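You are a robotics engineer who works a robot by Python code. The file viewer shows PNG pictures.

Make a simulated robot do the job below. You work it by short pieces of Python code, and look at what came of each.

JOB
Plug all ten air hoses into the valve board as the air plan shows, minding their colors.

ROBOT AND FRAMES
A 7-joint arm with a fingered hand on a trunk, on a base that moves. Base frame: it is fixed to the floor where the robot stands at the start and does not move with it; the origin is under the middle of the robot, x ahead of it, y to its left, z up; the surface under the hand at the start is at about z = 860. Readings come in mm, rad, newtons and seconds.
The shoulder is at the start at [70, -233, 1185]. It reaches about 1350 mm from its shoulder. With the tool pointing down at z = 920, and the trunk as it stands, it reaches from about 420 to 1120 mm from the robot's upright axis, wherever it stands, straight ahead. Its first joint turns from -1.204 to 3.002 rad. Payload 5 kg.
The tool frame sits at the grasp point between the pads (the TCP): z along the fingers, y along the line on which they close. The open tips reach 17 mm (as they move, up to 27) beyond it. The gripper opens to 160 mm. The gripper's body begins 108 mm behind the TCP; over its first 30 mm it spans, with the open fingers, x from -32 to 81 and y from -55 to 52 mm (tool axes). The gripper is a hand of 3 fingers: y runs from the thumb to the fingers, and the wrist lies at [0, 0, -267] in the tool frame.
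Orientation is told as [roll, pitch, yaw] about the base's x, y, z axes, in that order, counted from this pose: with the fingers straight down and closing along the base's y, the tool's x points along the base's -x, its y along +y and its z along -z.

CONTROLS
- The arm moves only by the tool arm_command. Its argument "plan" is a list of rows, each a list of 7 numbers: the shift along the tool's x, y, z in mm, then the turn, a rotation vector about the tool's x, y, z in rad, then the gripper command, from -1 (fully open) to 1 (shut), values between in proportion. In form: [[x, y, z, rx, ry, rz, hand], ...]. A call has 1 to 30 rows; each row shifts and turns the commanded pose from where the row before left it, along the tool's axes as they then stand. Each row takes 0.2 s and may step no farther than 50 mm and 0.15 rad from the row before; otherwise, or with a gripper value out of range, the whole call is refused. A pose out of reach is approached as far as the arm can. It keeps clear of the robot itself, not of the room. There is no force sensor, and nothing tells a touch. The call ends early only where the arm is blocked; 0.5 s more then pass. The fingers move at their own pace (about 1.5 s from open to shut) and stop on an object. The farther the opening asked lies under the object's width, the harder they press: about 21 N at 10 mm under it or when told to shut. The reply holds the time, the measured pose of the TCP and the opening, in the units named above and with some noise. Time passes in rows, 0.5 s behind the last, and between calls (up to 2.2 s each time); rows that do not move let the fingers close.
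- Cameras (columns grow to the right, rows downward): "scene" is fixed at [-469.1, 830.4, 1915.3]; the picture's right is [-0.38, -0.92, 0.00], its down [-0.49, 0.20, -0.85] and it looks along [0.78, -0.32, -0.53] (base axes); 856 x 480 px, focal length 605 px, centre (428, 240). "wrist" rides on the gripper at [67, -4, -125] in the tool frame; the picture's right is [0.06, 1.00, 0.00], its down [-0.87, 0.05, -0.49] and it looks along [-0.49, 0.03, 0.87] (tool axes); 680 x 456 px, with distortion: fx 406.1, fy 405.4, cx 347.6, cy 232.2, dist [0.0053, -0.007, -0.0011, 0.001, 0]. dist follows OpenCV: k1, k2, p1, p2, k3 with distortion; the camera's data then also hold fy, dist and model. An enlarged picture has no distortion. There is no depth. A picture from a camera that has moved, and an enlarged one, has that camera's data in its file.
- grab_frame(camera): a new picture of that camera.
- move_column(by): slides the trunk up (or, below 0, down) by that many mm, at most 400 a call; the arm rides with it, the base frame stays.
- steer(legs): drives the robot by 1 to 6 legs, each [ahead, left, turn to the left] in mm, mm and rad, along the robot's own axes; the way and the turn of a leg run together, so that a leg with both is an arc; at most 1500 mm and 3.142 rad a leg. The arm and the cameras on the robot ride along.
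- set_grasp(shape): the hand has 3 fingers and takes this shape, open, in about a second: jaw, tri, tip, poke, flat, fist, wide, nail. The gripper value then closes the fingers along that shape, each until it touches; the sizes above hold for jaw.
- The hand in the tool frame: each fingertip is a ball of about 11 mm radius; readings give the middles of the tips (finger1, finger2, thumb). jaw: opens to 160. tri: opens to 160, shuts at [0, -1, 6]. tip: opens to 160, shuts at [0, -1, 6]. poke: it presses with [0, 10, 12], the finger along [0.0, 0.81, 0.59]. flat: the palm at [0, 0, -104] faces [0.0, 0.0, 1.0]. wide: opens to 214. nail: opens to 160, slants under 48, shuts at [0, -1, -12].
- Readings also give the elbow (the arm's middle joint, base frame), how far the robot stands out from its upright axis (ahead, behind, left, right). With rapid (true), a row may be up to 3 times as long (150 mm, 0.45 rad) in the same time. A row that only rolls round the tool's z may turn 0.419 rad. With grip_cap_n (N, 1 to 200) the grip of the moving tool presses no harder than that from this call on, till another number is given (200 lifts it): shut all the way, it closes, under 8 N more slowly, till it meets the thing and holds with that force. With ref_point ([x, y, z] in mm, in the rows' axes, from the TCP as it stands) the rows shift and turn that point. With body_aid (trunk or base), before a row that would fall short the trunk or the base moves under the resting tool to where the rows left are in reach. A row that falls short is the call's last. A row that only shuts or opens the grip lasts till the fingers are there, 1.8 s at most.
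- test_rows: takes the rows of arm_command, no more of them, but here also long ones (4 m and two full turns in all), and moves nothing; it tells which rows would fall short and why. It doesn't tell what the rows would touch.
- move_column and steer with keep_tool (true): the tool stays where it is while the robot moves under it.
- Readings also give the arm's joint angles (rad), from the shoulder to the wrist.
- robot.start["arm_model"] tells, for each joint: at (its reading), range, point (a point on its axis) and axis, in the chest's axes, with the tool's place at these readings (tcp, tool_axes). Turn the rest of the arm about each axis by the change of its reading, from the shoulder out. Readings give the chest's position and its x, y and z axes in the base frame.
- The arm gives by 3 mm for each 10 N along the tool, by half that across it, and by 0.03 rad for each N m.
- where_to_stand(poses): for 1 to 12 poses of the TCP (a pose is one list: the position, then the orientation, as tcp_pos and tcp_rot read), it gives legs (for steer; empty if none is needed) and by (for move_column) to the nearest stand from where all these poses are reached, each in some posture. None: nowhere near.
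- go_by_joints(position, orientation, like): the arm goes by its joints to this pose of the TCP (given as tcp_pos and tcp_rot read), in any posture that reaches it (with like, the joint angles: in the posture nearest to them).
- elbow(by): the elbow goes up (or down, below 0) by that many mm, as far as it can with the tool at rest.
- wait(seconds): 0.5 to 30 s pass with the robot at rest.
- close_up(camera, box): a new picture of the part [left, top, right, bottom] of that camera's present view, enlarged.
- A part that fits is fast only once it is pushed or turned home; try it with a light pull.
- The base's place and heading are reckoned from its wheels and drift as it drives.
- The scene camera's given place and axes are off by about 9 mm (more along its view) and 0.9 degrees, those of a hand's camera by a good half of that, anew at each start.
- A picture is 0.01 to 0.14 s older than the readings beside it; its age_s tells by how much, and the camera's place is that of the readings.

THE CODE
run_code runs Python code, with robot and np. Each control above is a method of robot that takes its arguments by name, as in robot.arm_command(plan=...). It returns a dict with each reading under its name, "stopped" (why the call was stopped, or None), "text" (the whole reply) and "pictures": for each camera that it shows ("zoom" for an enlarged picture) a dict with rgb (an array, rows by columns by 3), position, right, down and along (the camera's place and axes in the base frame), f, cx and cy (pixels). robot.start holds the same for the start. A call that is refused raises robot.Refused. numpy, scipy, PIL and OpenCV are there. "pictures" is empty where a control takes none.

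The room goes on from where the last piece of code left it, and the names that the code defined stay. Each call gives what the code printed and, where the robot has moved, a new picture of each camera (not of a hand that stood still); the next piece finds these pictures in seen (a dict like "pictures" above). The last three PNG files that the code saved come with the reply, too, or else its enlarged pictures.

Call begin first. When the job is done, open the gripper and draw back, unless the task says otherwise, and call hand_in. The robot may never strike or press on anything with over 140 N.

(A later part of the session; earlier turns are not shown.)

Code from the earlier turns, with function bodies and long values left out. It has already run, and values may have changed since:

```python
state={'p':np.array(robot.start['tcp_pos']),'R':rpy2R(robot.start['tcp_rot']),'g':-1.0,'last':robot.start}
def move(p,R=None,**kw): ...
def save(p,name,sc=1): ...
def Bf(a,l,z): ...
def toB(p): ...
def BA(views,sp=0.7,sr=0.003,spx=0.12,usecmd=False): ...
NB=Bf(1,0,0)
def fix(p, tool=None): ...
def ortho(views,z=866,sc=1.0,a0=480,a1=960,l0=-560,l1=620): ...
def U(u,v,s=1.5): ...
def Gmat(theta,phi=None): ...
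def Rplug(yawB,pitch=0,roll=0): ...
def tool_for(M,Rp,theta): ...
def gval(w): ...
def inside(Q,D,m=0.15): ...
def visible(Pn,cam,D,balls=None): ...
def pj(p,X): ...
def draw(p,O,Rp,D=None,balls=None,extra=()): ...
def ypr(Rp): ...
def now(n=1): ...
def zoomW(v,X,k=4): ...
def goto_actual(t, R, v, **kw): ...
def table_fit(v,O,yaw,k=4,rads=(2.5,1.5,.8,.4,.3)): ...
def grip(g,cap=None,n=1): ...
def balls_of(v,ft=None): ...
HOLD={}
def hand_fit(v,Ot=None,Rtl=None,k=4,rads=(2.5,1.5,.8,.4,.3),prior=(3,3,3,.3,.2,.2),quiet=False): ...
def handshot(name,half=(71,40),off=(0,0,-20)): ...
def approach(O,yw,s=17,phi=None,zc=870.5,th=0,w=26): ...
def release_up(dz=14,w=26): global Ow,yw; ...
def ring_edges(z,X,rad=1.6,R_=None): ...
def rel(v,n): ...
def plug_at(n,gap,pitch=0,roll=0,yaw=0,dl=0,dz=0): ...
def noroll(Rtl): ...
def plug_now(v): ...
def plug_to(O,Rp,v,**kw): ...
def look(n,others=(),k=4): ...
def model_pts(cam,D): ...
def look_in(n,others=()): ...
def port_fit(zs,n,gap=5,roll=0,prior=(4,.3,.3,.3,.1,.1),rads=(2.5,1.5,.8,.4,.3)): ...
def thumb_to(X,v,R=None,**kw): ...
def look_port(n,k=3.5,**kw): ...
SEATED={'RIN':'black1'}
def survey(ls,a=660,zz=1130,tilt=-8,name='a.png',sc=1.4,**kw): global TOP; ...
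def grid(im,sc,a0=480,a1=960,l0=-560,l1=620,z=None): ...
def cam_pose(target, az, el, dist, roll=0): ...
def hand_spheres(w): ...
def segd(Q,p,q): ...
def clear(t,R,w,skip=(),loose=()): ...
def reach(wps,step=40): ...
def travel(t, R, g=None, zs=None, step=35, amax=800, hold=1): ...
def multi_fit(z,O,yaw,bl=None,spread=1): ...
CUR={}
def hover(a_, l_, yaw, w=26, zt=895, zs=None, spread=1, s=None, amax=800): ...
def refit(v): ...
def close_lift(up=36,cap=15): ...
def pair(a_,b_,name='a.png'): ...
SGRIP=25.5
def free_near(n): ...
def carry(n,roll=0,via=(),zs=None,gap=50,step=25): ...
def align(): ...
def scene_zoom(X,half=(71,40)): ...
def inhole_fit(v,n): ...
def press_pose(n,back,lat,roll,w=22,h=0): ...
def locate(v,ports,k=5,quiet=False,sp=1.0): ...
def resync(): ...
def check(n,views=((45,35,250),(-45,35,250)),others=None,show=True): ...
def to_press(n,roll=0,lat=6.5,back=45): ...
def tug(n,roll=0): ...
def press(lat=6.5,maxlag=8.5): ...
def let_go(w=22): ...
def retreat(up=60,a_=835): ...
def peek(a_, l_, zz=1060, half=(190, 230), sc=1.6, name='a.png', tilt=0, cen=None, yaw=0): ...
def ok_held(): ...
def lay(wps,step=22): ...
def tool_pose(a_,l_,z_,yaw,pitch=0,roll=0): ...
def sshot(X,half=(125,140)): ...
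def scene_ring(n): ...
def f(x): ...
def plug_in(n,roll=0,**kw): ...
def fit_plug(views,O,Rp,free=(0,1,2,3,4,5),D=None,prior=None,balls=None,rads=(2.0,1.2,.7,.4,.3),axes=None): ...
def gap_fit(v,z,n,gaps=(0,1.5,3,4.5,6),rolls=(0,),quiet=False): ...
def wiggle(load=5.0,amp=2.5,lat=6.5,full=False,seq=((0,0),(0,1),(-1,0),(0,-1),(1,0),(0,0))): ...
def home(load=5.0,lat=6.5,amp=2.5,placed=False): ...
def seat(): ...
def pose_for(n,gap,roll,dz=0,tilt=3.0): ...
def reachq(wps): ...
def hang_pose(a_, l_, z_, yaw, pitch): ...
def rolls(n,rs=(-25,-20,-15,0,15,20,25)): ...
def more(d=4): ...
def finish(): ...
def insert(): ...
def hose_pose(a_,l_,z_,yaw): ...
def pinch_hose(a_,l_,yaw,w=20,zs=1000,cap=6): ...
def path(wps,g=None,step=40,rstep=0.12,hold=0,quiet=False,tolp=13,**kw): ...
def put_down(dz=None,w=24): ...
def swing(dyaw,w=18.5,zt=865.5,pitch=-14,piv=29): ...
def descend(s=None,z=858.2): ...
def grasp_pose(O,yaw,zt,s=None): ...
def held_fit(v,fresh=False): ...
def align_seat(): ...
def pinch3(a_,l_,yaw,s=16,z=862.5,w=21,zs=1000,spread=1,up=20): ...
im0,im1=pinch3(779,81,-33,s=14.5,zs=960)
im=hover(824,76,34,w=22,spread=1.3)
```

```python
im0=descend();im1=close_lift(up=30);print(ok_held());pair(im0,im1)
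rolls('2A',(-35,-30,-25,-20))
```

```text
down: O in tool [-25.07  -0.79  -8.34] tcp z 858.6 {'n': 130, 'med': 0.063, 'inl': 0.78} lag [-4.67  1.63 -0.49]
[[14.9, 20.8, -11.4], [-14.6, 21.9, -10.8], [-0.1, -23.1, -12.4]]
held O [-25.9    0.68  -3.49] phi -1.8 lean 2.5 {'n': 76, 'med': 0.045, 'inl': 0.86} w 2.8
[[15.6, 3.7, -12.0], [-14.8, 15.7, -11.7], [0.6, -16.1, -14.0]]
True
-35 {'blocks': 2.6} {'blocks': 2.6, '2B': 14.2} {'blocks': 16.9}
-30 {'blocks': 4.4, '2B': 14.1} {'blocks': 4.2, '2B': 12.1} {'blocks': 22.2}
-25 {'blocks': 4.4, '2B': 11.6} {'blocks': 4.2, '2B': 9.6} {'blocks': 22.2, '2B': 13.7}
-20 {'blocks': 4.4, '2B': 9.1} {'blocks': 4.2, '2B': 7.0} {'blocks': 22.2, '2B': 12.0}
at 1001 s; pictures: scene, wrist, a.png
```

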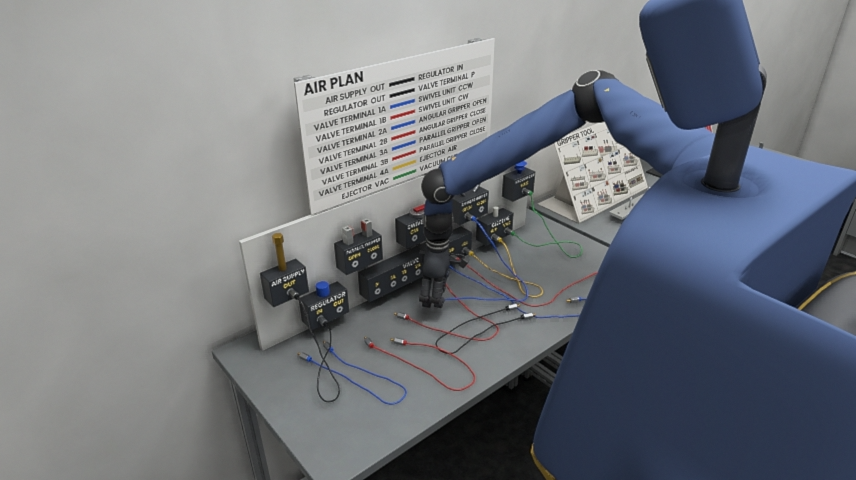

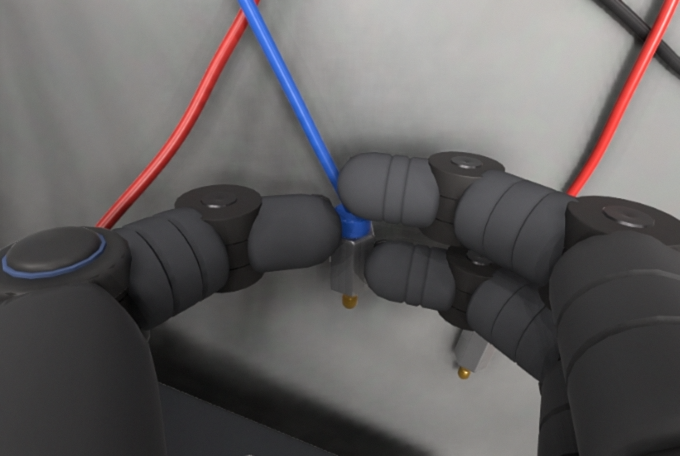

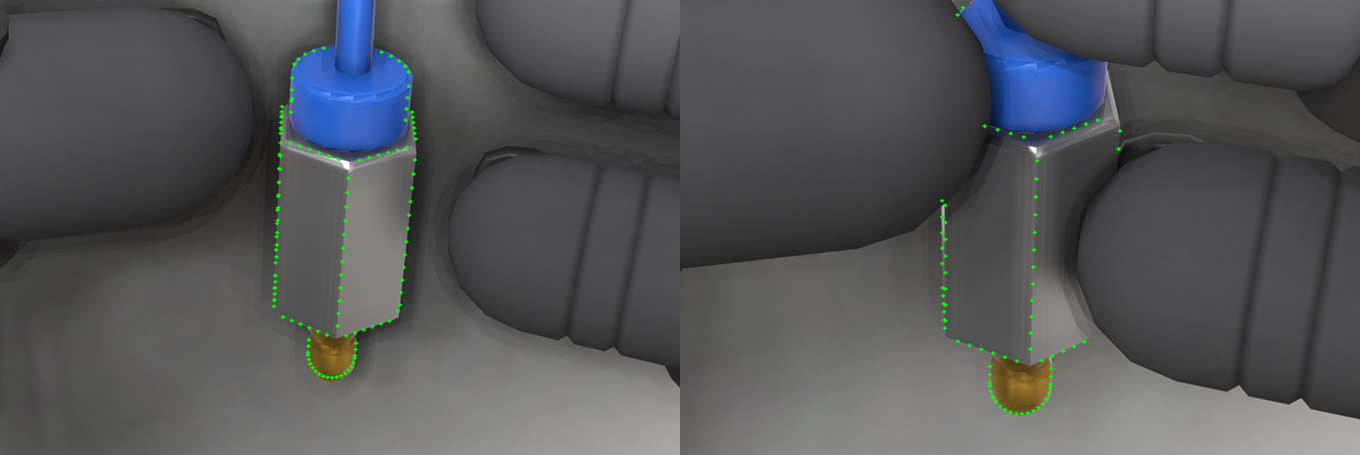

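```python
plug_in('2A',roll=-22)
```

```text
clear at detent {'blocks': 4.4, '2B': 10.1} open {'blocks': 4.2, '2B': 8.0}
locate [('2A', 90), ('1B', 90)] d [ 0.97 -0.2  -0.84] [ 0.5  -1.92 -0.1 ] res 0.059
held O [-25.73   0.89  -2.91] phi 0.3 lean 3.2 {'n': 69, 'med': 0.06, 'inl': 0.83} w 0.0
  tip-port [-45.17  -3.41   8.04] ypr [ -1.76   0.27 -22.31] tool tilt 2.8
locate [('2A', 90), ('1B', 90)] d [ 0.7   0.8  -0.17] [ 0.78 -2.41  0.13] res 0.060
held O [-25.89   0.81  -2.82] phi -0.4 lean 4.0 {'n': 73, 'med': 0.042, 'inl': 0.77} w 0.0
  tip-port [-12.04   0.04  -0.59] ypr [ -0.11  -0.89 -21.86] tool tilt 3.1
held O [-26.03   0.79  -2.66] phi -0.5 lean 4.3 {'n': 71, 'med': 0.031, 'inl': 0.73} w 0.0
  tip-port [-2.94  0.52  0.4 ] ypr [  0.23  -0.32 -21.91] tool tilt 4.0
  hex front [-7.98  0.21  0.87] slid -0.2 {'n': 50, 'med': 0.038, 'inl': 0.82} lag [-4.37  2.23  2.66]
  hex front [-5.78  0.43  1.03] slid -0.1 {'n': 48, 'med': 0.022, 'inl': 0.77} lag [-2.88  1.73  2.63]
2A hex front [-5.15 -0.08  0.  ] ypr [  0.22  -1.56 -24.47] {'n': 110, 'med': 0.054, 'inl': 0.82}
before: gap 5.6 ball [-47.61   7.05   0.96]
  ball back/lag 41.0/3.7 38.1/3.2 end 36.6/4.6
2A hex front [-0.96 -0.25  0.  ] ypr [  2.26   0.07 -24.68] {'n': 110, 'med': 0.033, 'inl': 0.9}
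0.96
at 1018 s; pictures: scene, wrist, a.png
```

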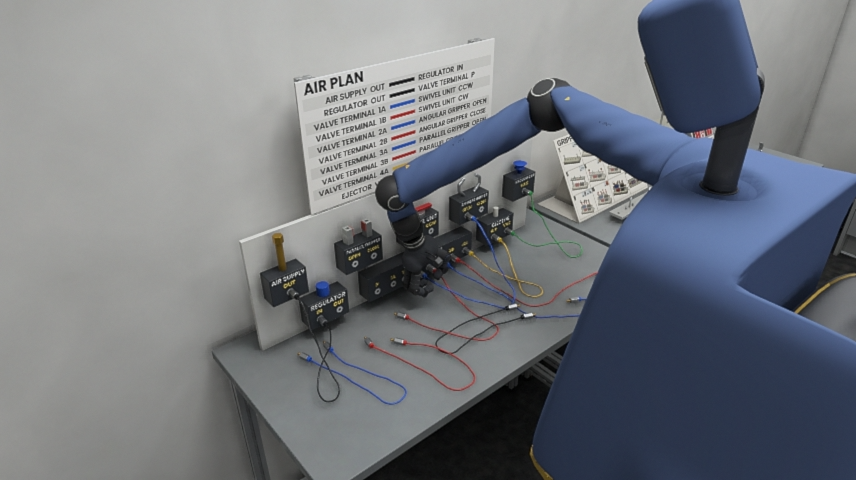

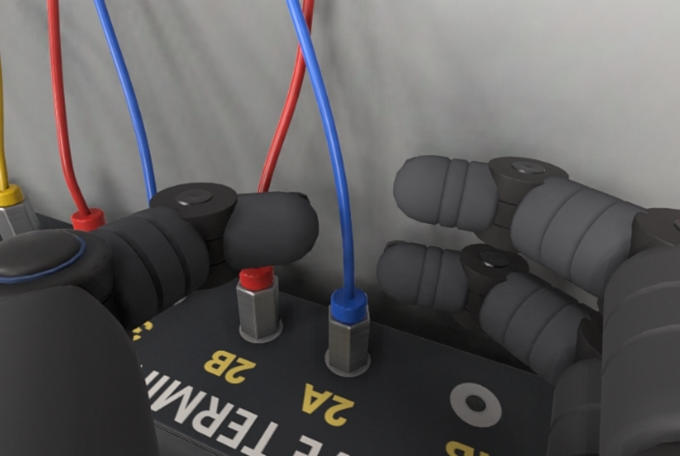

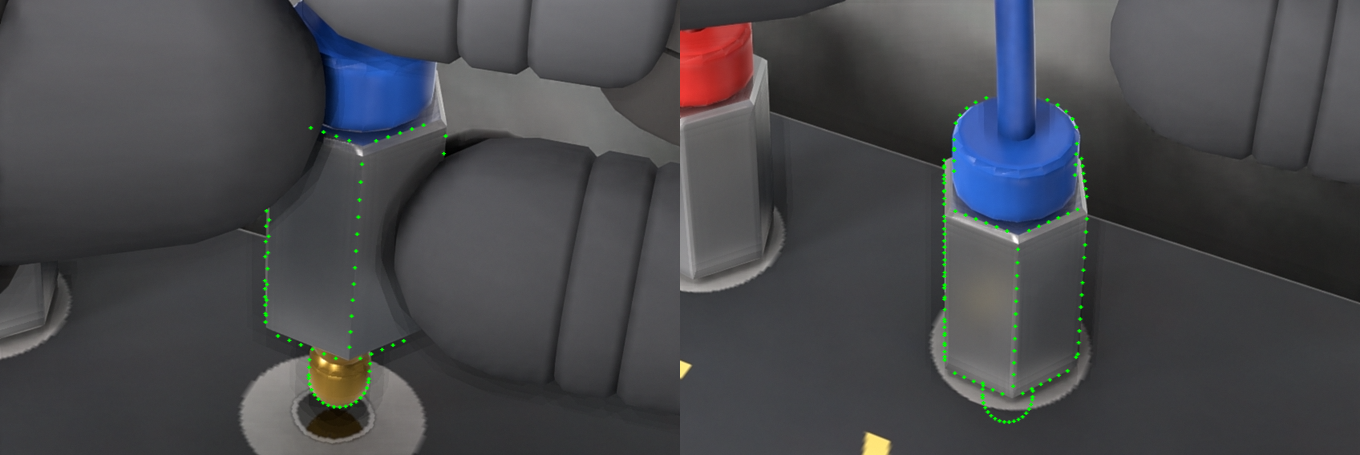

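```python
retreat(up=60,a_=820)
im=hover(853,163,24,w=22,zs=980,spread=1.2)
print(clear(*grasp_pose(CUR['O'],CUR['yaw'],858),22,loose=[((773,237,867),(752,222,867))]))
if CUR['q']['inl']>.6 and CUR['q']['n']>100:
    im0=descend();im1=close_lift(up=30);pair(im0,im1);print(ok_held())
else: save(im,'a.png')
```

```text
clear at grasp {'blocks': 41.9}
plug [850.72 162.57 867.4 ] [25.65 -0.01 -0.69] {'n': 134, 'med': 0.09, 'inl': 0.7}
{'blocks': 43.8, 'loose0': 24.9}
down: O in tool [-26.07  -0.52  -7.78] tcp z 859.2 {'n': 132, 'med': 0.089, 'inl': 0.8} lag [-4.97  2.2   2.21]
[[14.8, 21.1, -12.2], [-15.2, 21.1, -12.9], [0.2, -22.9, -13.6]]
held O [-26.71  -7.02  -4.15] phi 23.6 lean -1.8 {'n': 67, 'med': 0.049, 'inl': 0.85} w 0.6
[[15.4, 1.1, -12.6], [-15.0, 14.0, -12.1], [-0.5, -14.1, -13.2]]
True
at 1029 s; pictures: scene, wrist, a.png
```

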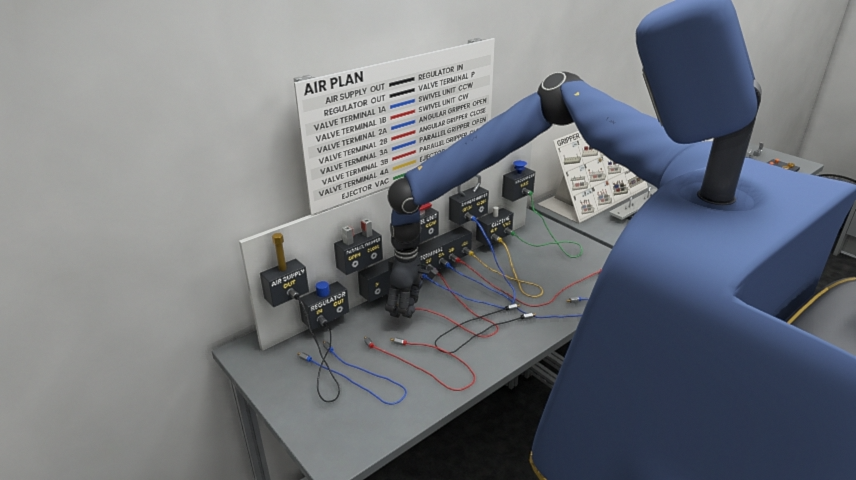

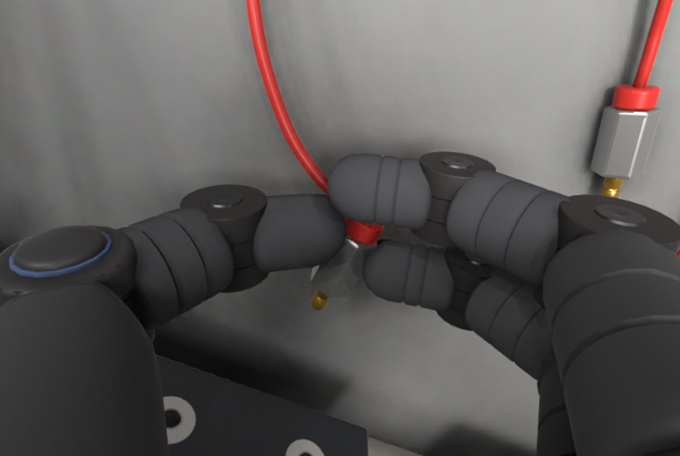

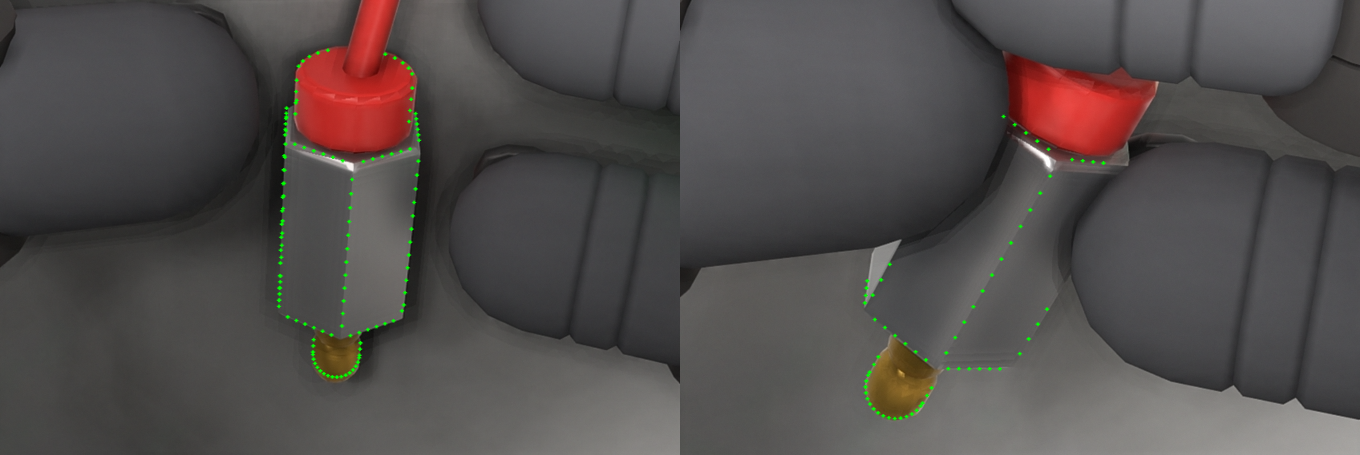

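```python
rolls('AC',(0,5,10,15,20,25))
print(reachq([tool_pose(820,0,1150,20),pose_for('AC',50,15,dz=12),pose_for('AC',-8,15)]))
```

```text
0 {'blocks': 8.9, 'AO': 7.0} {'blocks': 9.5, 'AO': 3.8} {'blocks': 25.7, 'AO': 7.9}
5 {'blocks': 9.4, 'AO': 9.7} {'blocks': 10.0, 'AO': 6.9} {'blocks': 25.7, 'AO': 10.8}
10 {'blocks': 9.8, 'AO': 12.7} {'blocks': 10.3, 'AO': 10.3} {'blocks': 25.7, 'AO': 12.7}
15 {'blocks': 10.1} {'blocks': 10.5, 'AO': 14.0} {'blocks': 25.7, 'AO': 14.7}
20 {'blocks': 10.3} {'blocks': 10.6} {'blocks': 25.7}
25 {'blocks': 10.3} {'blocks': 10.5} {'blocks': 25.7}
every row is in reach
at 1029 s; pictures: scene, wrist
```

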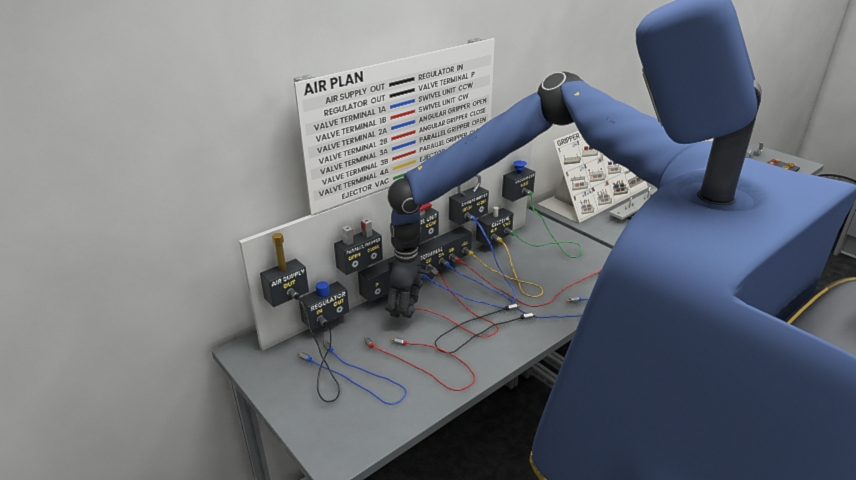

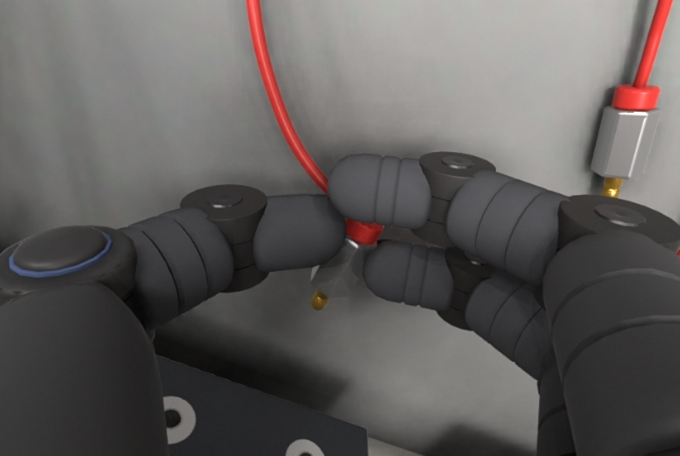

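```python
path([tool_pose(865,205,925,28),tool_pose(850,150,1020,20)],step=14,hold=1,quiet=True);a_=sshot(Bf(720,0,900),(100,70))
path([tool_pose(820,40,1085,10),tool_pose(800,-100,1095,10),tool_pose(800,-215,1085,15)],step=16,hold=2,quiet=True)
im=held_fit(now(),True)
pair(a_,sshot(Bf(740,-60,920),(100,70)))
```

```text
held O [-26.54  -7.03  -4.73] phi 23.3 lean -1.9 {'n': 67, 'med': 0.048, 'inl': 0.84} w 0.4
at 1037 s; pictures: scene, wrist, a.png
```

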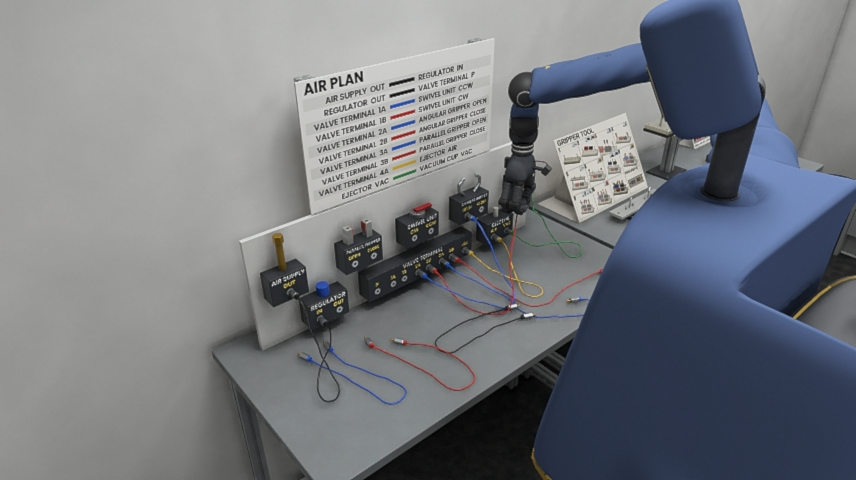

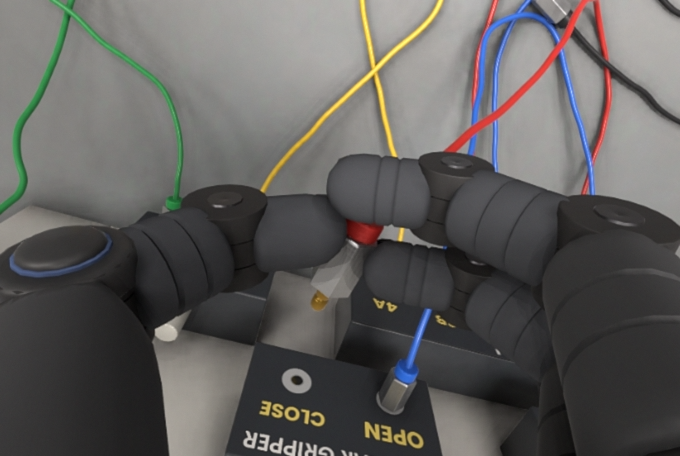

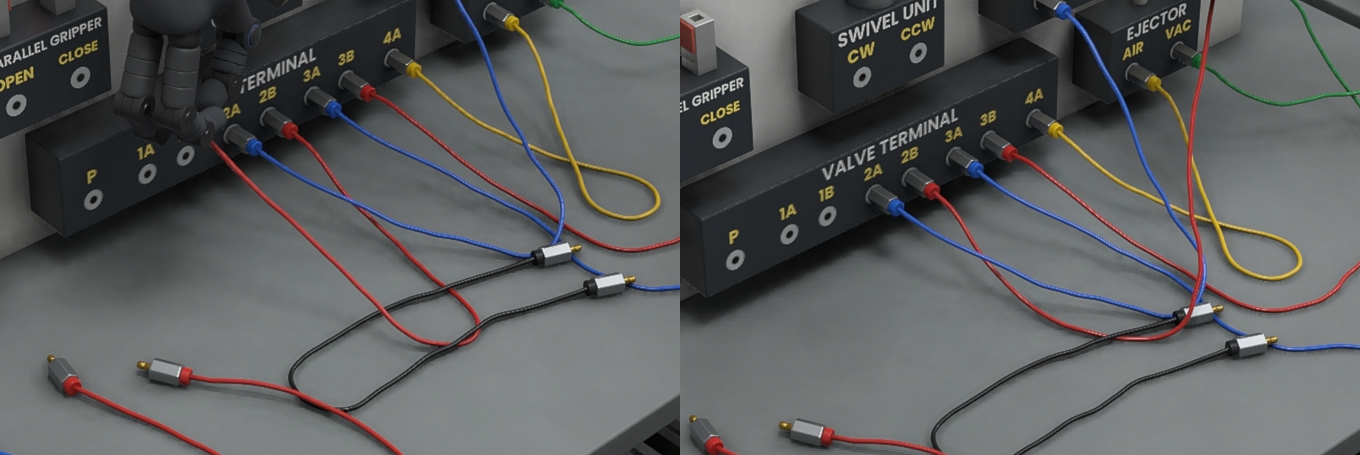

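```python
plug_in('AC',roll=15,zs=1060,step=16)
```

```text
clear at detent {'blocks': 10.0} open {'blocks': 10.4, 'AO': 13.3}
locate [('AC', 90)] d [-0.07  0.19 -0.22] [-0.05  0.15 -0.13] res 0.020
held O [-25.92  -7.1   -5.28] phi 23.8 lean -2.5 {'n': 69, 'med': 0.046, 'inl': 0.88} w 0.0
  tip-port [-46.44  -3.73  13.53] ypr [-1.48  2.04 14.76] tool tilt -0.2
held O [-25.76  -7.04  -5.45] phi 24.0 lean -2.9 {'n': 70, 'med': 0.029, 'inl': 0.86} w 0.0
  tip-port [-11.03  -0.25  -0.  ] ypr [-0.71  2.1  14.93] tool tilt -0.7
held O [-25.45  -7.04  -5.64] phi 23.6 lean -1.8 {'n': 69, 'med': 0.038, 'inl': 0.91} w 0.0
  tip-port [-4.94 -0.81 -0.19] ypr [ 0.41  1.23 14.97] tool tilt -0.7
  hex front [-8.46  1.4  -1.93] slid 0.8 {'n': 32, 'med': 0.035, 'inl': 0.88} lag [-3.66  2.85  1.27]
  hex front [-4.89  0.66 -2.32] slid 0.5 {'n': 43, 'med': 0.078, 'inl': 0.86} lag [-2.64  3.51  1.64]
AC hex front [-8.18  0.22  0.  ] ypr [-1.35  0.5  12.39] {'n': 109, 'med': 0.058, 'inl': 0.72}
before: gap 8.4 ball [-50.66   6.83   0.01]
  ball back/lag 44.3/4.2 42.8/4.5 42.9/5.9 42.6/5.7 42.4/5.8 42.2/5.8 38.5/3.4 end 37.6/5.3
AC hex front [-0.79  0.1   0.  ] ypr [-0.77  1.9   6.71] {'n': 109, 'med': 0.076, 'inl': 0.75}
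0.79
at 1059 s; pictures: scene, wrist, a.png
```

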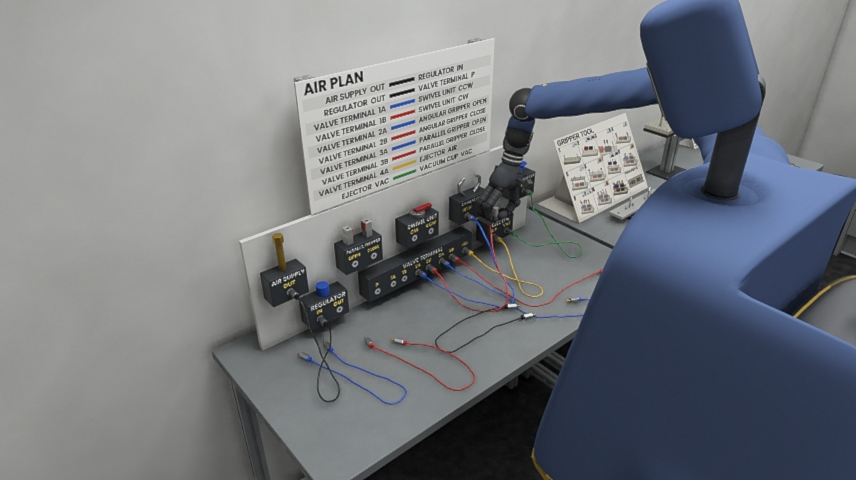

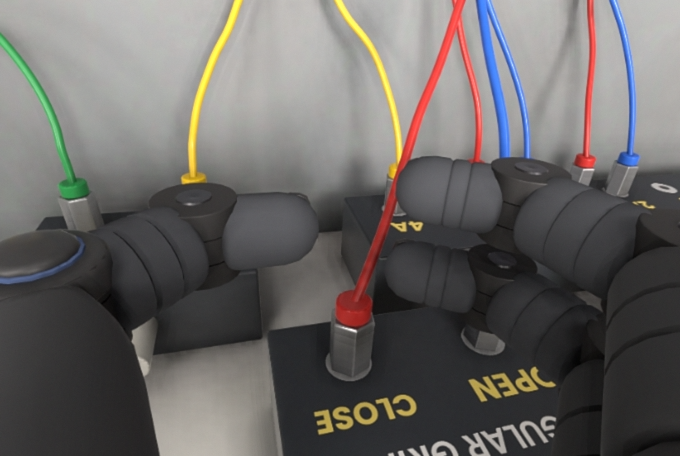

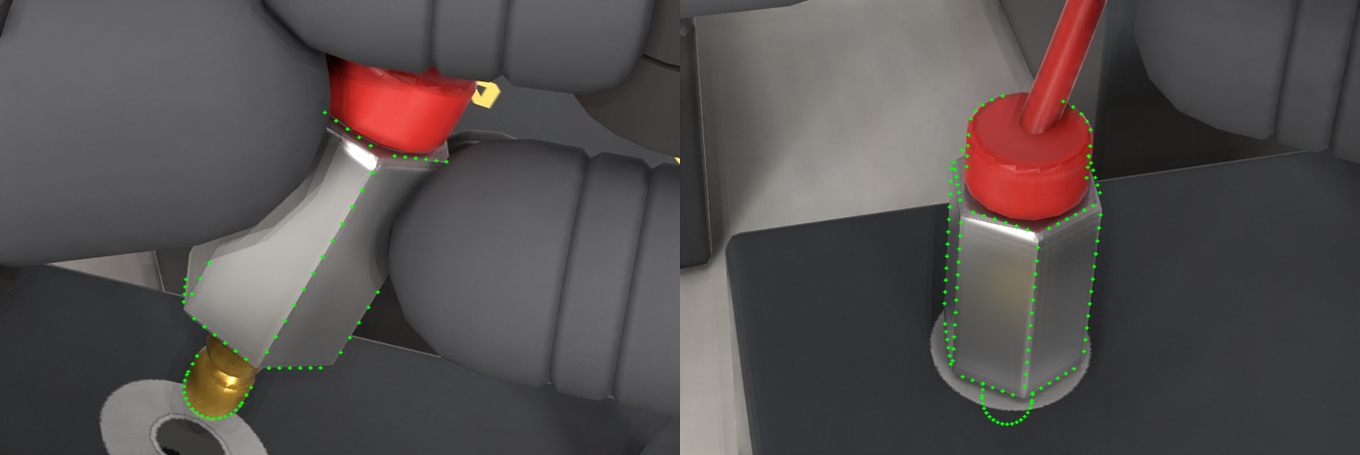

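```python
retreat(up=60,a_=820)
im=hover(775,238,33,w=22,zs=1120,spread=1.2)
print(clear(*grasp_pose(CUR['O'],CUR['yaw'],858),22,loose=[((822,289,867),(798,293,867))]))
if CUR['q']['inl']>.6 and CUR['q']['n']>100:
    im0=descend();im1=close_lift(up=30);pair(im0,im1);print(ok_held())
    rolls('1B',(-30,-25,-20,-15))
else: save(im,'a.png')
```

```text
clear at grasp {'blocks': 112.9}
plug [771.7 234.9 867.4] [32.29  0.01 -0.1 ] {'n': 134, 'med': 0.108, 'inl': 0.58}
{'blocks': 117.1, 'loose0': 45.1}
at 1067 s; pictures: scene, wrist, a.png
```

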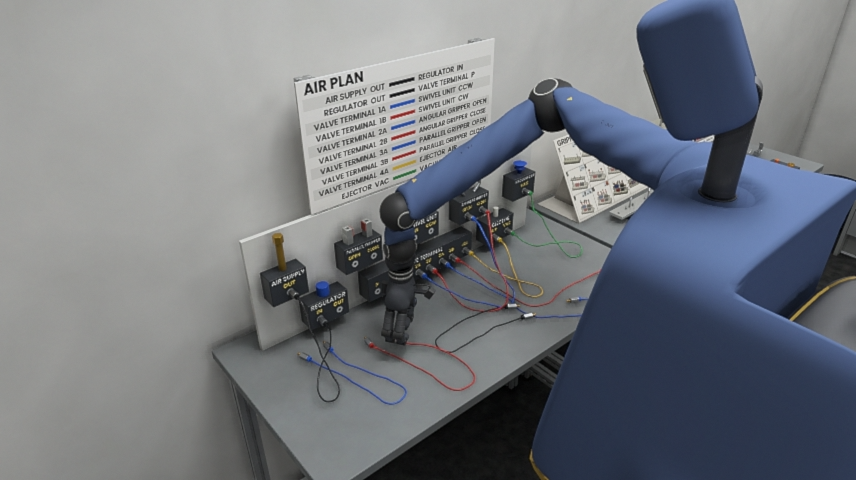

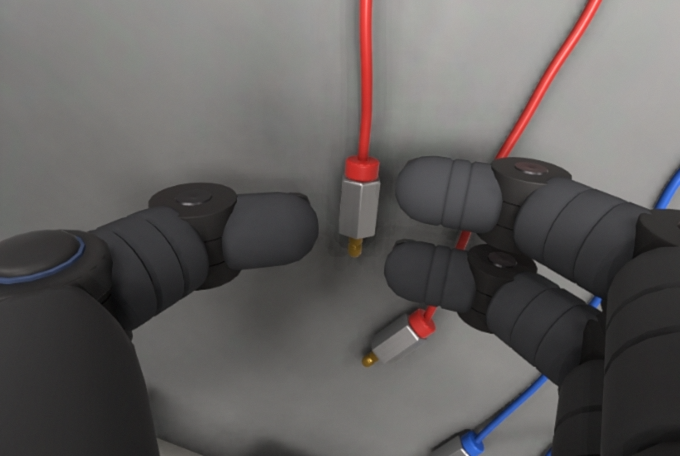

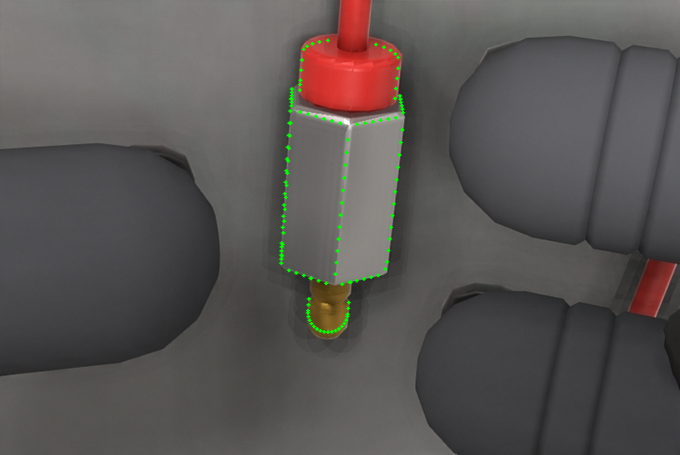

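```python
def descend(s=None,z=858.1):
    goto_actual(*grasp_pose(CUR['O'],CUR['yaw'],866,s),CUR['v'],step=10,hold=2,quiet=True)
    v=now();refit(v)
    goto_actual(*grasp_pose(CUR['O'],CUR['yaw'],z,s),v,step=4,hold=2,quiet=True)
    v=now();im=refit(v);Ot=v['R'].T@(CUR['O']-v['t']);print('down: O in tool',Ot,'tcp z %.1f'%v['t'][2],CUR['q'],'lag',toB(state['p']-v['t']))
    s_=SGRIP if s is None else s
    if abs(Ot[0]+s_)>1.2 or abs(Ot[1]+1)>1.8 or v['t'][2]>z+.75:
        t,R=grasp_pose(CUR['O'],CUR['yaw'],max(z,v['t'][2]-1.5),s);goto_actual(t,R,v,step=4,hold=2,quiet=True)
        v=now();im=refit(v);Ot=v['R'].T@(CUR['O']-v['t']);print('down: O in tool',Ot,'tcp z %.1f'%v['t'][2],CUR['q'],'lag',toB(state['p']-v['t']))
    HOLD.update(O=Ot,R=v['R'].T@CUR['Rp']);return im
def phi():
    u=HOLD['R'][:,0];return float(np.degrees(np.arctan2(-u[1],-u[0])))
im0=descend();im1=close_lift(up=30);print(ok_held())
rolls('1B',(-25,-20,-15))
if ok_held() and abs(phi())<9: plug_in('1B',roll=-18,step=18)
else: pair(im0,im1)
```

```text
down: O in tool [-26.16  -0.98  -8.55] tcp z 858.4 {'n': 109, 'med': 0.121, 'inl': 0.65} lag [-3.13  5.09  3.08]
held O [-25.73  -2.34  -3.81] phi 4.5 lean 3.5 {'n': 70, 'med': 0.052, 'inl': 0.89} w 0.0
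[[15.1, 2.2, -10.2], [-15.0, 13.1, -10.9], [-0.4, -14.9, -13.3]]
True
-25 {'blocks': 7.0} {'blocks': 7.0, '2A': 14.9} {'blocks': 23.9}
-20 {'blocks': 7.9, '2A': 13.6} {'blocks': 7.9, '2A': 11.6} {'blocks': 25.5, '2A': 14.6}
-15 {'blocks': 8.1, '2A': 10.0} {'blocks': 8.7, '2A': 7.8} {'blocks': 22.9, '2A': 12.5}
clear at detent {'blocks': 8.1, '2A': 12.2} open {'blocks': 8.7, '2A': 10.1}
locate [('1B', 90), ('1A', 90)] d [ 0.58 -0.44  0.04] [ 0.78 -2.01 -0.37] res 0.050
held O [-26.15  -2.4   -3.36] phi 5.1 lean 2.9 {'n': 69, 'med': 0.037, 'inl': 0.96} w 0.0
  tip-port [-45.05  -3.4    8.93] ypr [ -0.32   0.45 -18.29] tool tilt 3.3
held O [-26.08  -2.46  -3.46] phi 5.0 lean 3.0 {'n': 68, 'med': 0.026, 'inl': 0.99} w 0.0
  tip-port [-10.94  -0.14   0.46] ypr [  0.27  -0.12 -18.21] tool tilt 3.0
held O [-26.08  -2.47  -3.45] phi 5.0 lean 3.0 {'n': 69, 'med': 0.03, 'inl': 0.93} w 0.0
  tip-port [-4.37  0.45  0.22] ypr [ -0.29   0.04 -17.64] tool tilt 3.0
  hex front [-6.94 -0.31 -0.  ] slid -0.8 {'n': 45, 'med': 0.059, 'inl': 0.78} lag [-4.33  3.51  2.55]
  hex front [-5.39 -0.48 -0.48] slid -0.8 {'n': 44, 'med': 0.037, 'inl': 0.86} lag [-3.18  3.81  2.98]
1B hex front [-5.89 -0.1   0.  ] ypr [  0.66  -1.36 -17.94] {'n': 109, 'med': 0.06, 'inl': 0.79}
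before: gap 5.8 ball [-49.47   6.18   0.74]
  ball back/lag 38.9/1.3 37.4/3.3 end 36.8/5.4
1B hex front [-0.92 -0.    0.  ] ypr [  1.58   0.98 -20.19] {'n': 110, 'med': 0.047, 'inl': 0.76}
0.92
at 1091 s; pictures: scene, wrist, a.png
```

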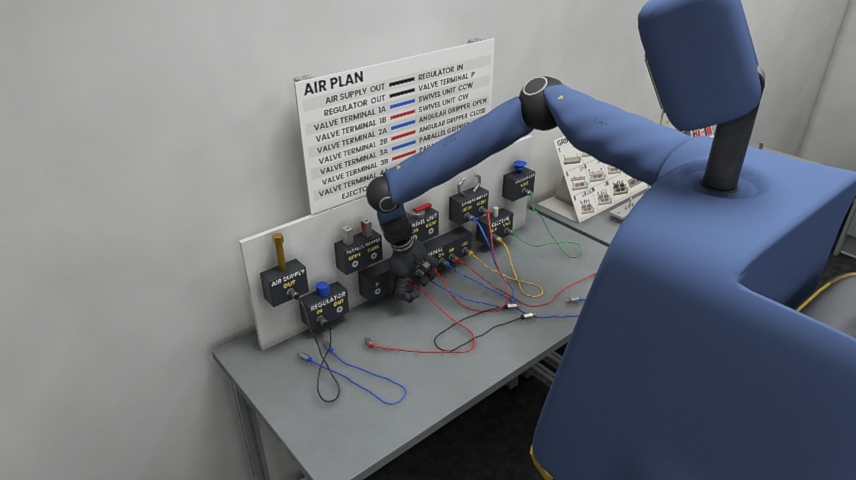

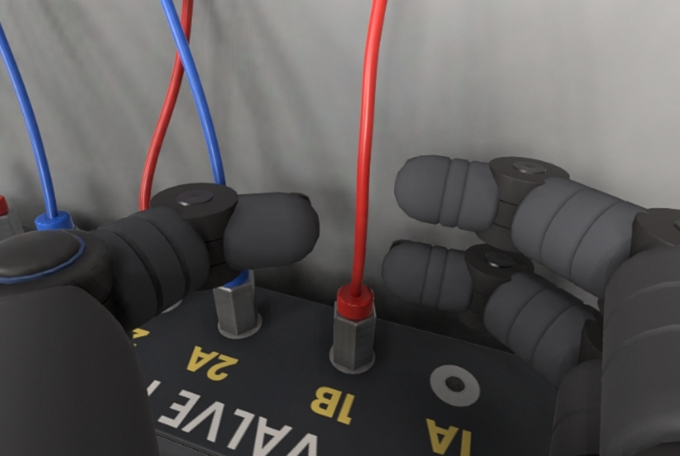

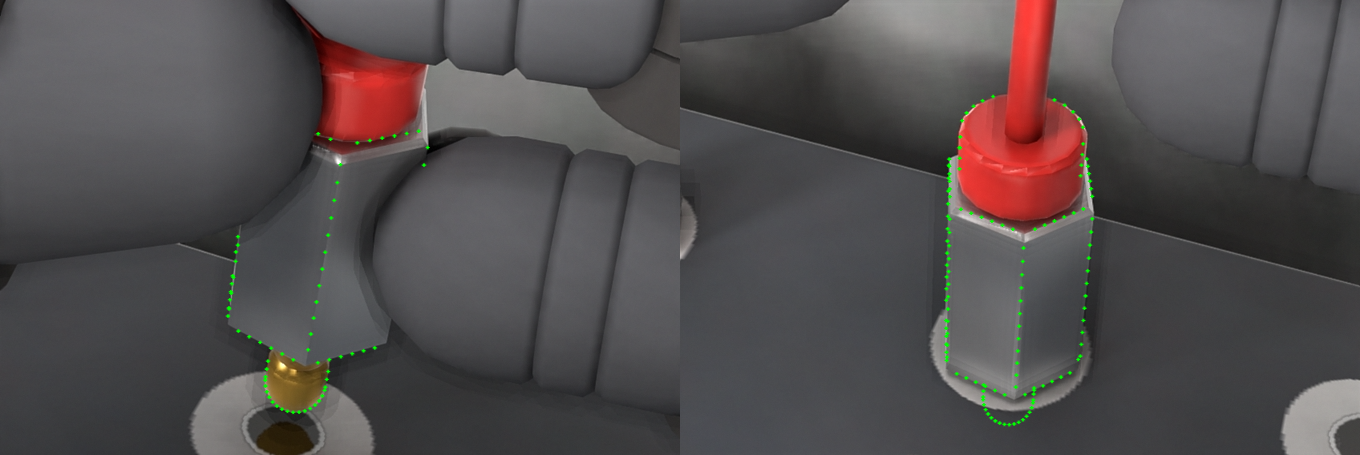

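```python
retreat(up=60,a_=820)
SEATED['CW']=0;rolls('1A',(-25,-22,-18));del SEATED['CW']
v=peek(650,340,zz=1110,half=(200,240),cen=740,sc=1.9)
```

```text
-25 {'blocks': 3.1, '1B': 11.2} {'blocks': 3.1, '1B': 9.1} {'blocks': 22.2, '1B': 13.7}
-22 {'blocks': 3.3, '1B': 9.7} {'blocks': 3.3, '1B': 7.5} {'blocks': 22.2, '1B': 12.7}
-18 {'blocks': 4.1, '1B': 7.4} {'blocks': 4.1, '1B': 5.4} {'blocks': 22.2, '1B': 11.5}
at 1098 s; pictures: scene, wrist, a.png
```

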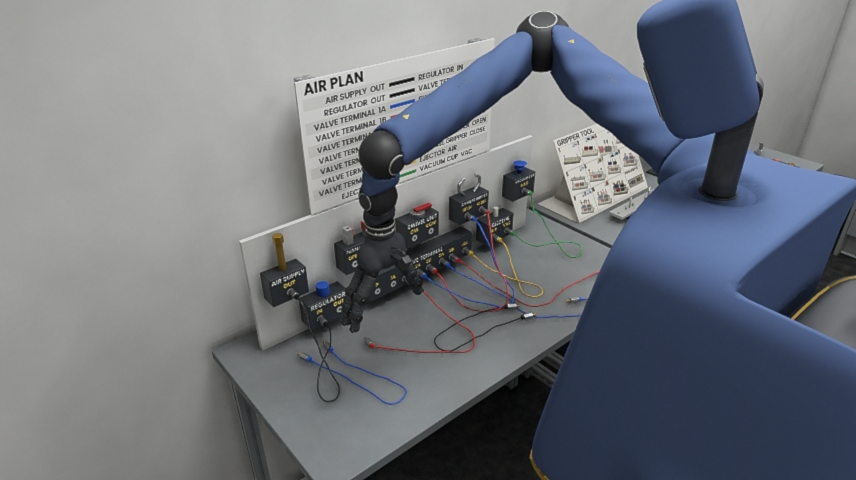

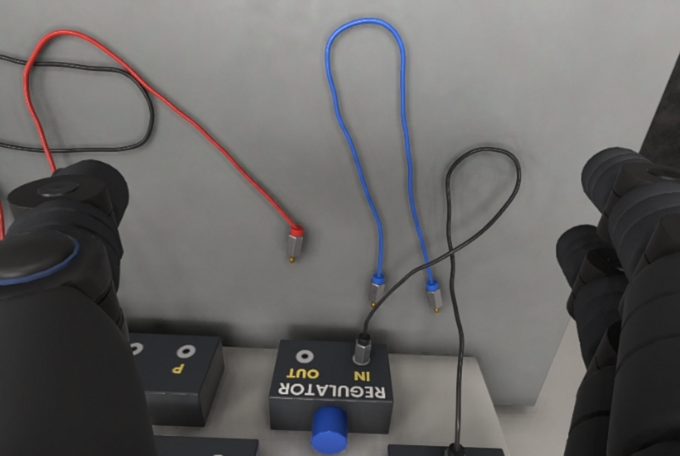

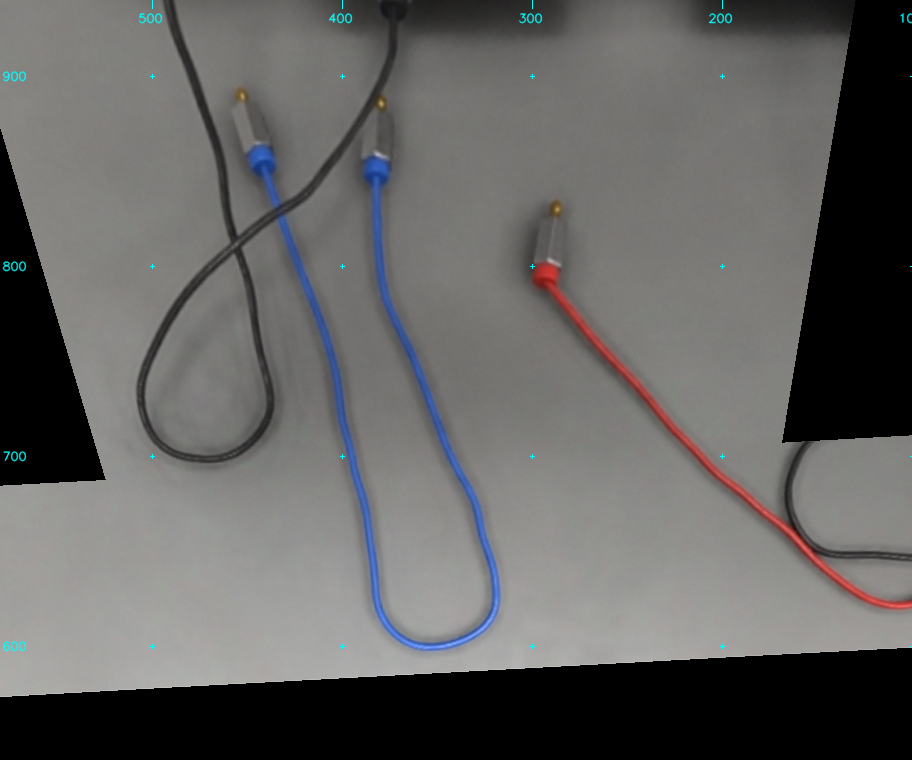

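```python
grip(gval(21),n=3)
im0,im1=pinch3(822,289,-9,s=15,zs=960,up=12)
path([hose_pose(802,298,877,36)],step=8,rstep=.1,hold=1,quiet=True);put_down(w=22)
im=hover(818,306,36,w=22,spread=1.3)
if CUR['q']['inl']>.55 and CUR['q']['n']>100:
    im0=descend();im1=close_lift(up=30);pair(im0,im1);print(ok_held())
    rolls('CW',(0,))
else: save(im,'a.png')
```

```text
grip w 21.1 [[15.2, 20.9, -11.9], [-14.9, 19.9, -11.5], [-0.2, -22.4, -13.1]] [ 655.26  339.9  1106.4 ]
clear at grasp {'blocks': 64.6}
plug [821.45 288.45 867.4 ] [-8.83  0.   -0.21] {'n': 132, 'med': 0.05, 'inl': 0.73}
down: O in tool [-15.71  -1.85  -4.79] tcp z 862.3 {'n': 131, 'med': 0.083, 'inl': 0.67} lag [-3.35  3.28  2.63]
6.2 [[15.1, 11.5, -11.3], [-14.9, 13.3, -11.1], [1.0, -16.5, -13.4]]
clear at grasp {'blocks': 69.5}
plug [820.02 302.42 867.4 ] [33.33 -0.04 -0.17] {'n': 134, 'med': 0.097, 'inl': 0.66}
down: O in tool [-25.41  -0.62  -8.72] tcp z 858.2 {'n': 132, 'med': 0.058, 'inl': 0.86} lag [-3.3   4.67  2.74]
held O [-25.79  -2.51  -3.72] phi 8.4 lean 2.7 {'n': 68, 'med': 0.036, 'inl': 0.87} w 0.0
[[14.7, 3.8, -13.5], [-15.7, 14.4, -11.1], [-0.3, -13.4, -13.0]]
True
0 {'blocks': 9.3} {'blocks': 9.5} {'blocks': 26.0}
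at 1122 s; pictures: scene, wrist, a.png
```

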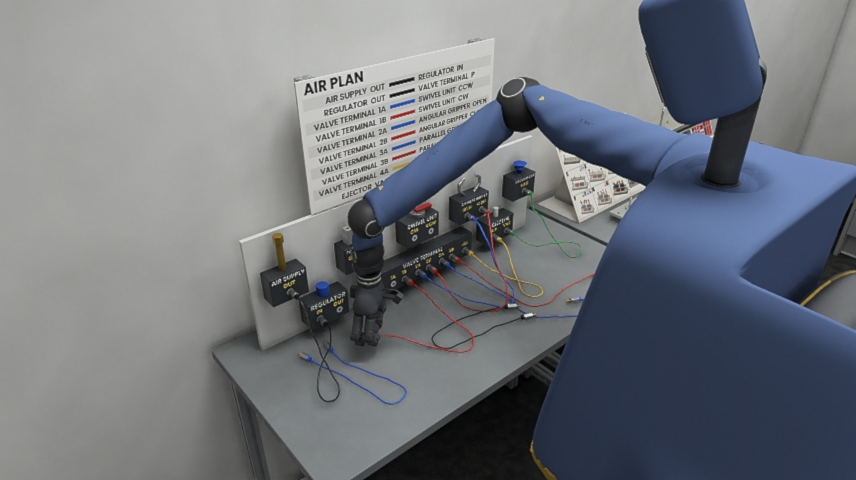

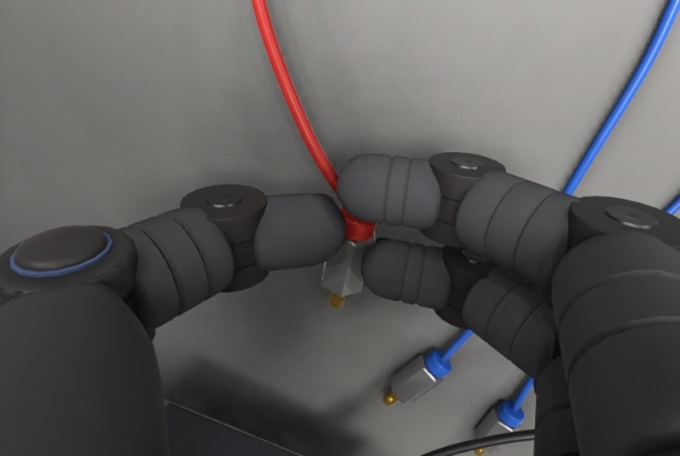

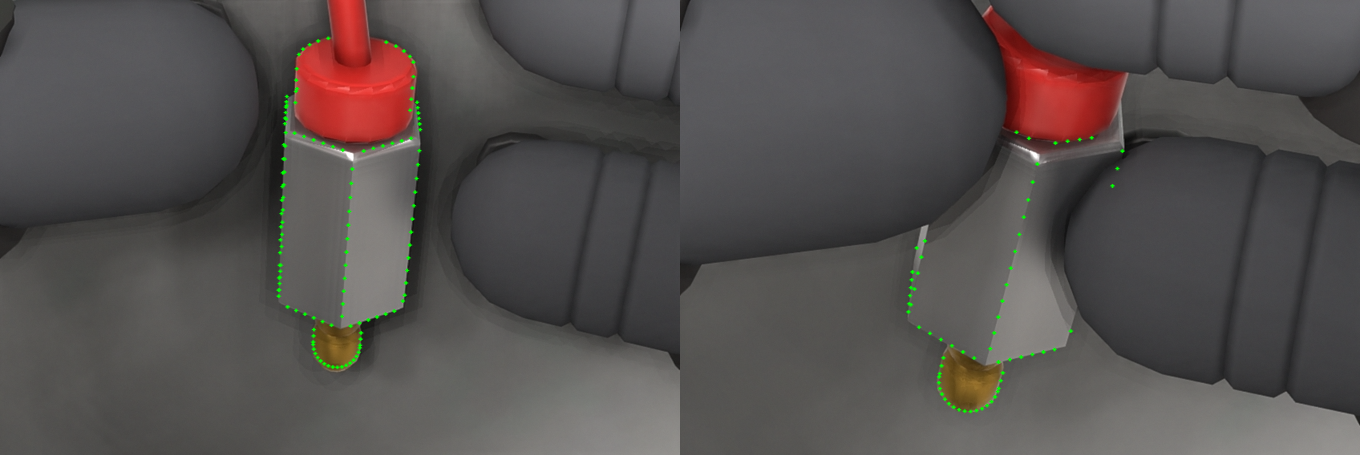

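```python
plug_in('CW',roll=0,via=[tool_pose(810,200,1000,20),tool_pose(810,60,1070,0)],step=18)
```

```text
clear at detent {'blocks': 9.3} open {'blocks': 9.5}
locate [('CW', 90), ('CCW', 90)] d [-0.25  0.34  0.02] [-1.06  0.13  0.19] res 0.021
held O [-25.82  -2.42  -3.63] phi 8.5 lean 3.3 {'n': 69, 'med': 0.031, 'inl': 0.91} w 0.0
  tip-port [-42.41  -2.06  10.56] ypr [-0.23 -0.73 -0.52] tool tilt 2.6
held O [-25.85  -2.43  -3.57] phi 8.4 lean 3.4 {'n': 69, 'med': 0.039, 'inl': 0.93} w 0.0
  tip-port [-13.01  -0.71  -0.56] ypr [ 0.23 -0.12 -0.02] tool tilt 3.3
held O [-25.99  -2.42  -3.39] phi 8.4 lean 3.3 {'n': 68, 'med': 0.039, 'inl': 0.91} w 0.0
  tip-port [-3.46  0.91  0.44] ypr [0.28 0.07 0.04] tool tilt 3.4
  hex front [-8.6   0.04 -0.58] slid -0.8 {'n': 47, 'med': 0.029, 'inl': 0.77} lag [-4.43  1.77  2.08]
  hex front [-5.2  -0.09 -0.79] slid -0.6 {'n': 44, 'med': 0.03, 'inl': 0.84} lag [-3.64  2.21  2.27]
CW hex front [-5.69 -0.01  0.  ] ypr [ 0.15  1.1  -0.77] {'n': 109, 'med': 0.046, 'inl': 0.75}
before: gap 5.9 ball [-47.16   5.67  -0.26]
  ball back/lag 41.5/3.8 38.1/2.7 end 37.5/5.3
CW hex front [-0.78 -0.19  0.  ] ypr [0.67 1.21 0.26] {'n': 110, 'med': 0.042, 'inl': 0.89}
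0.78
at 1141 s; pictures: scene, wrist, a.png
```

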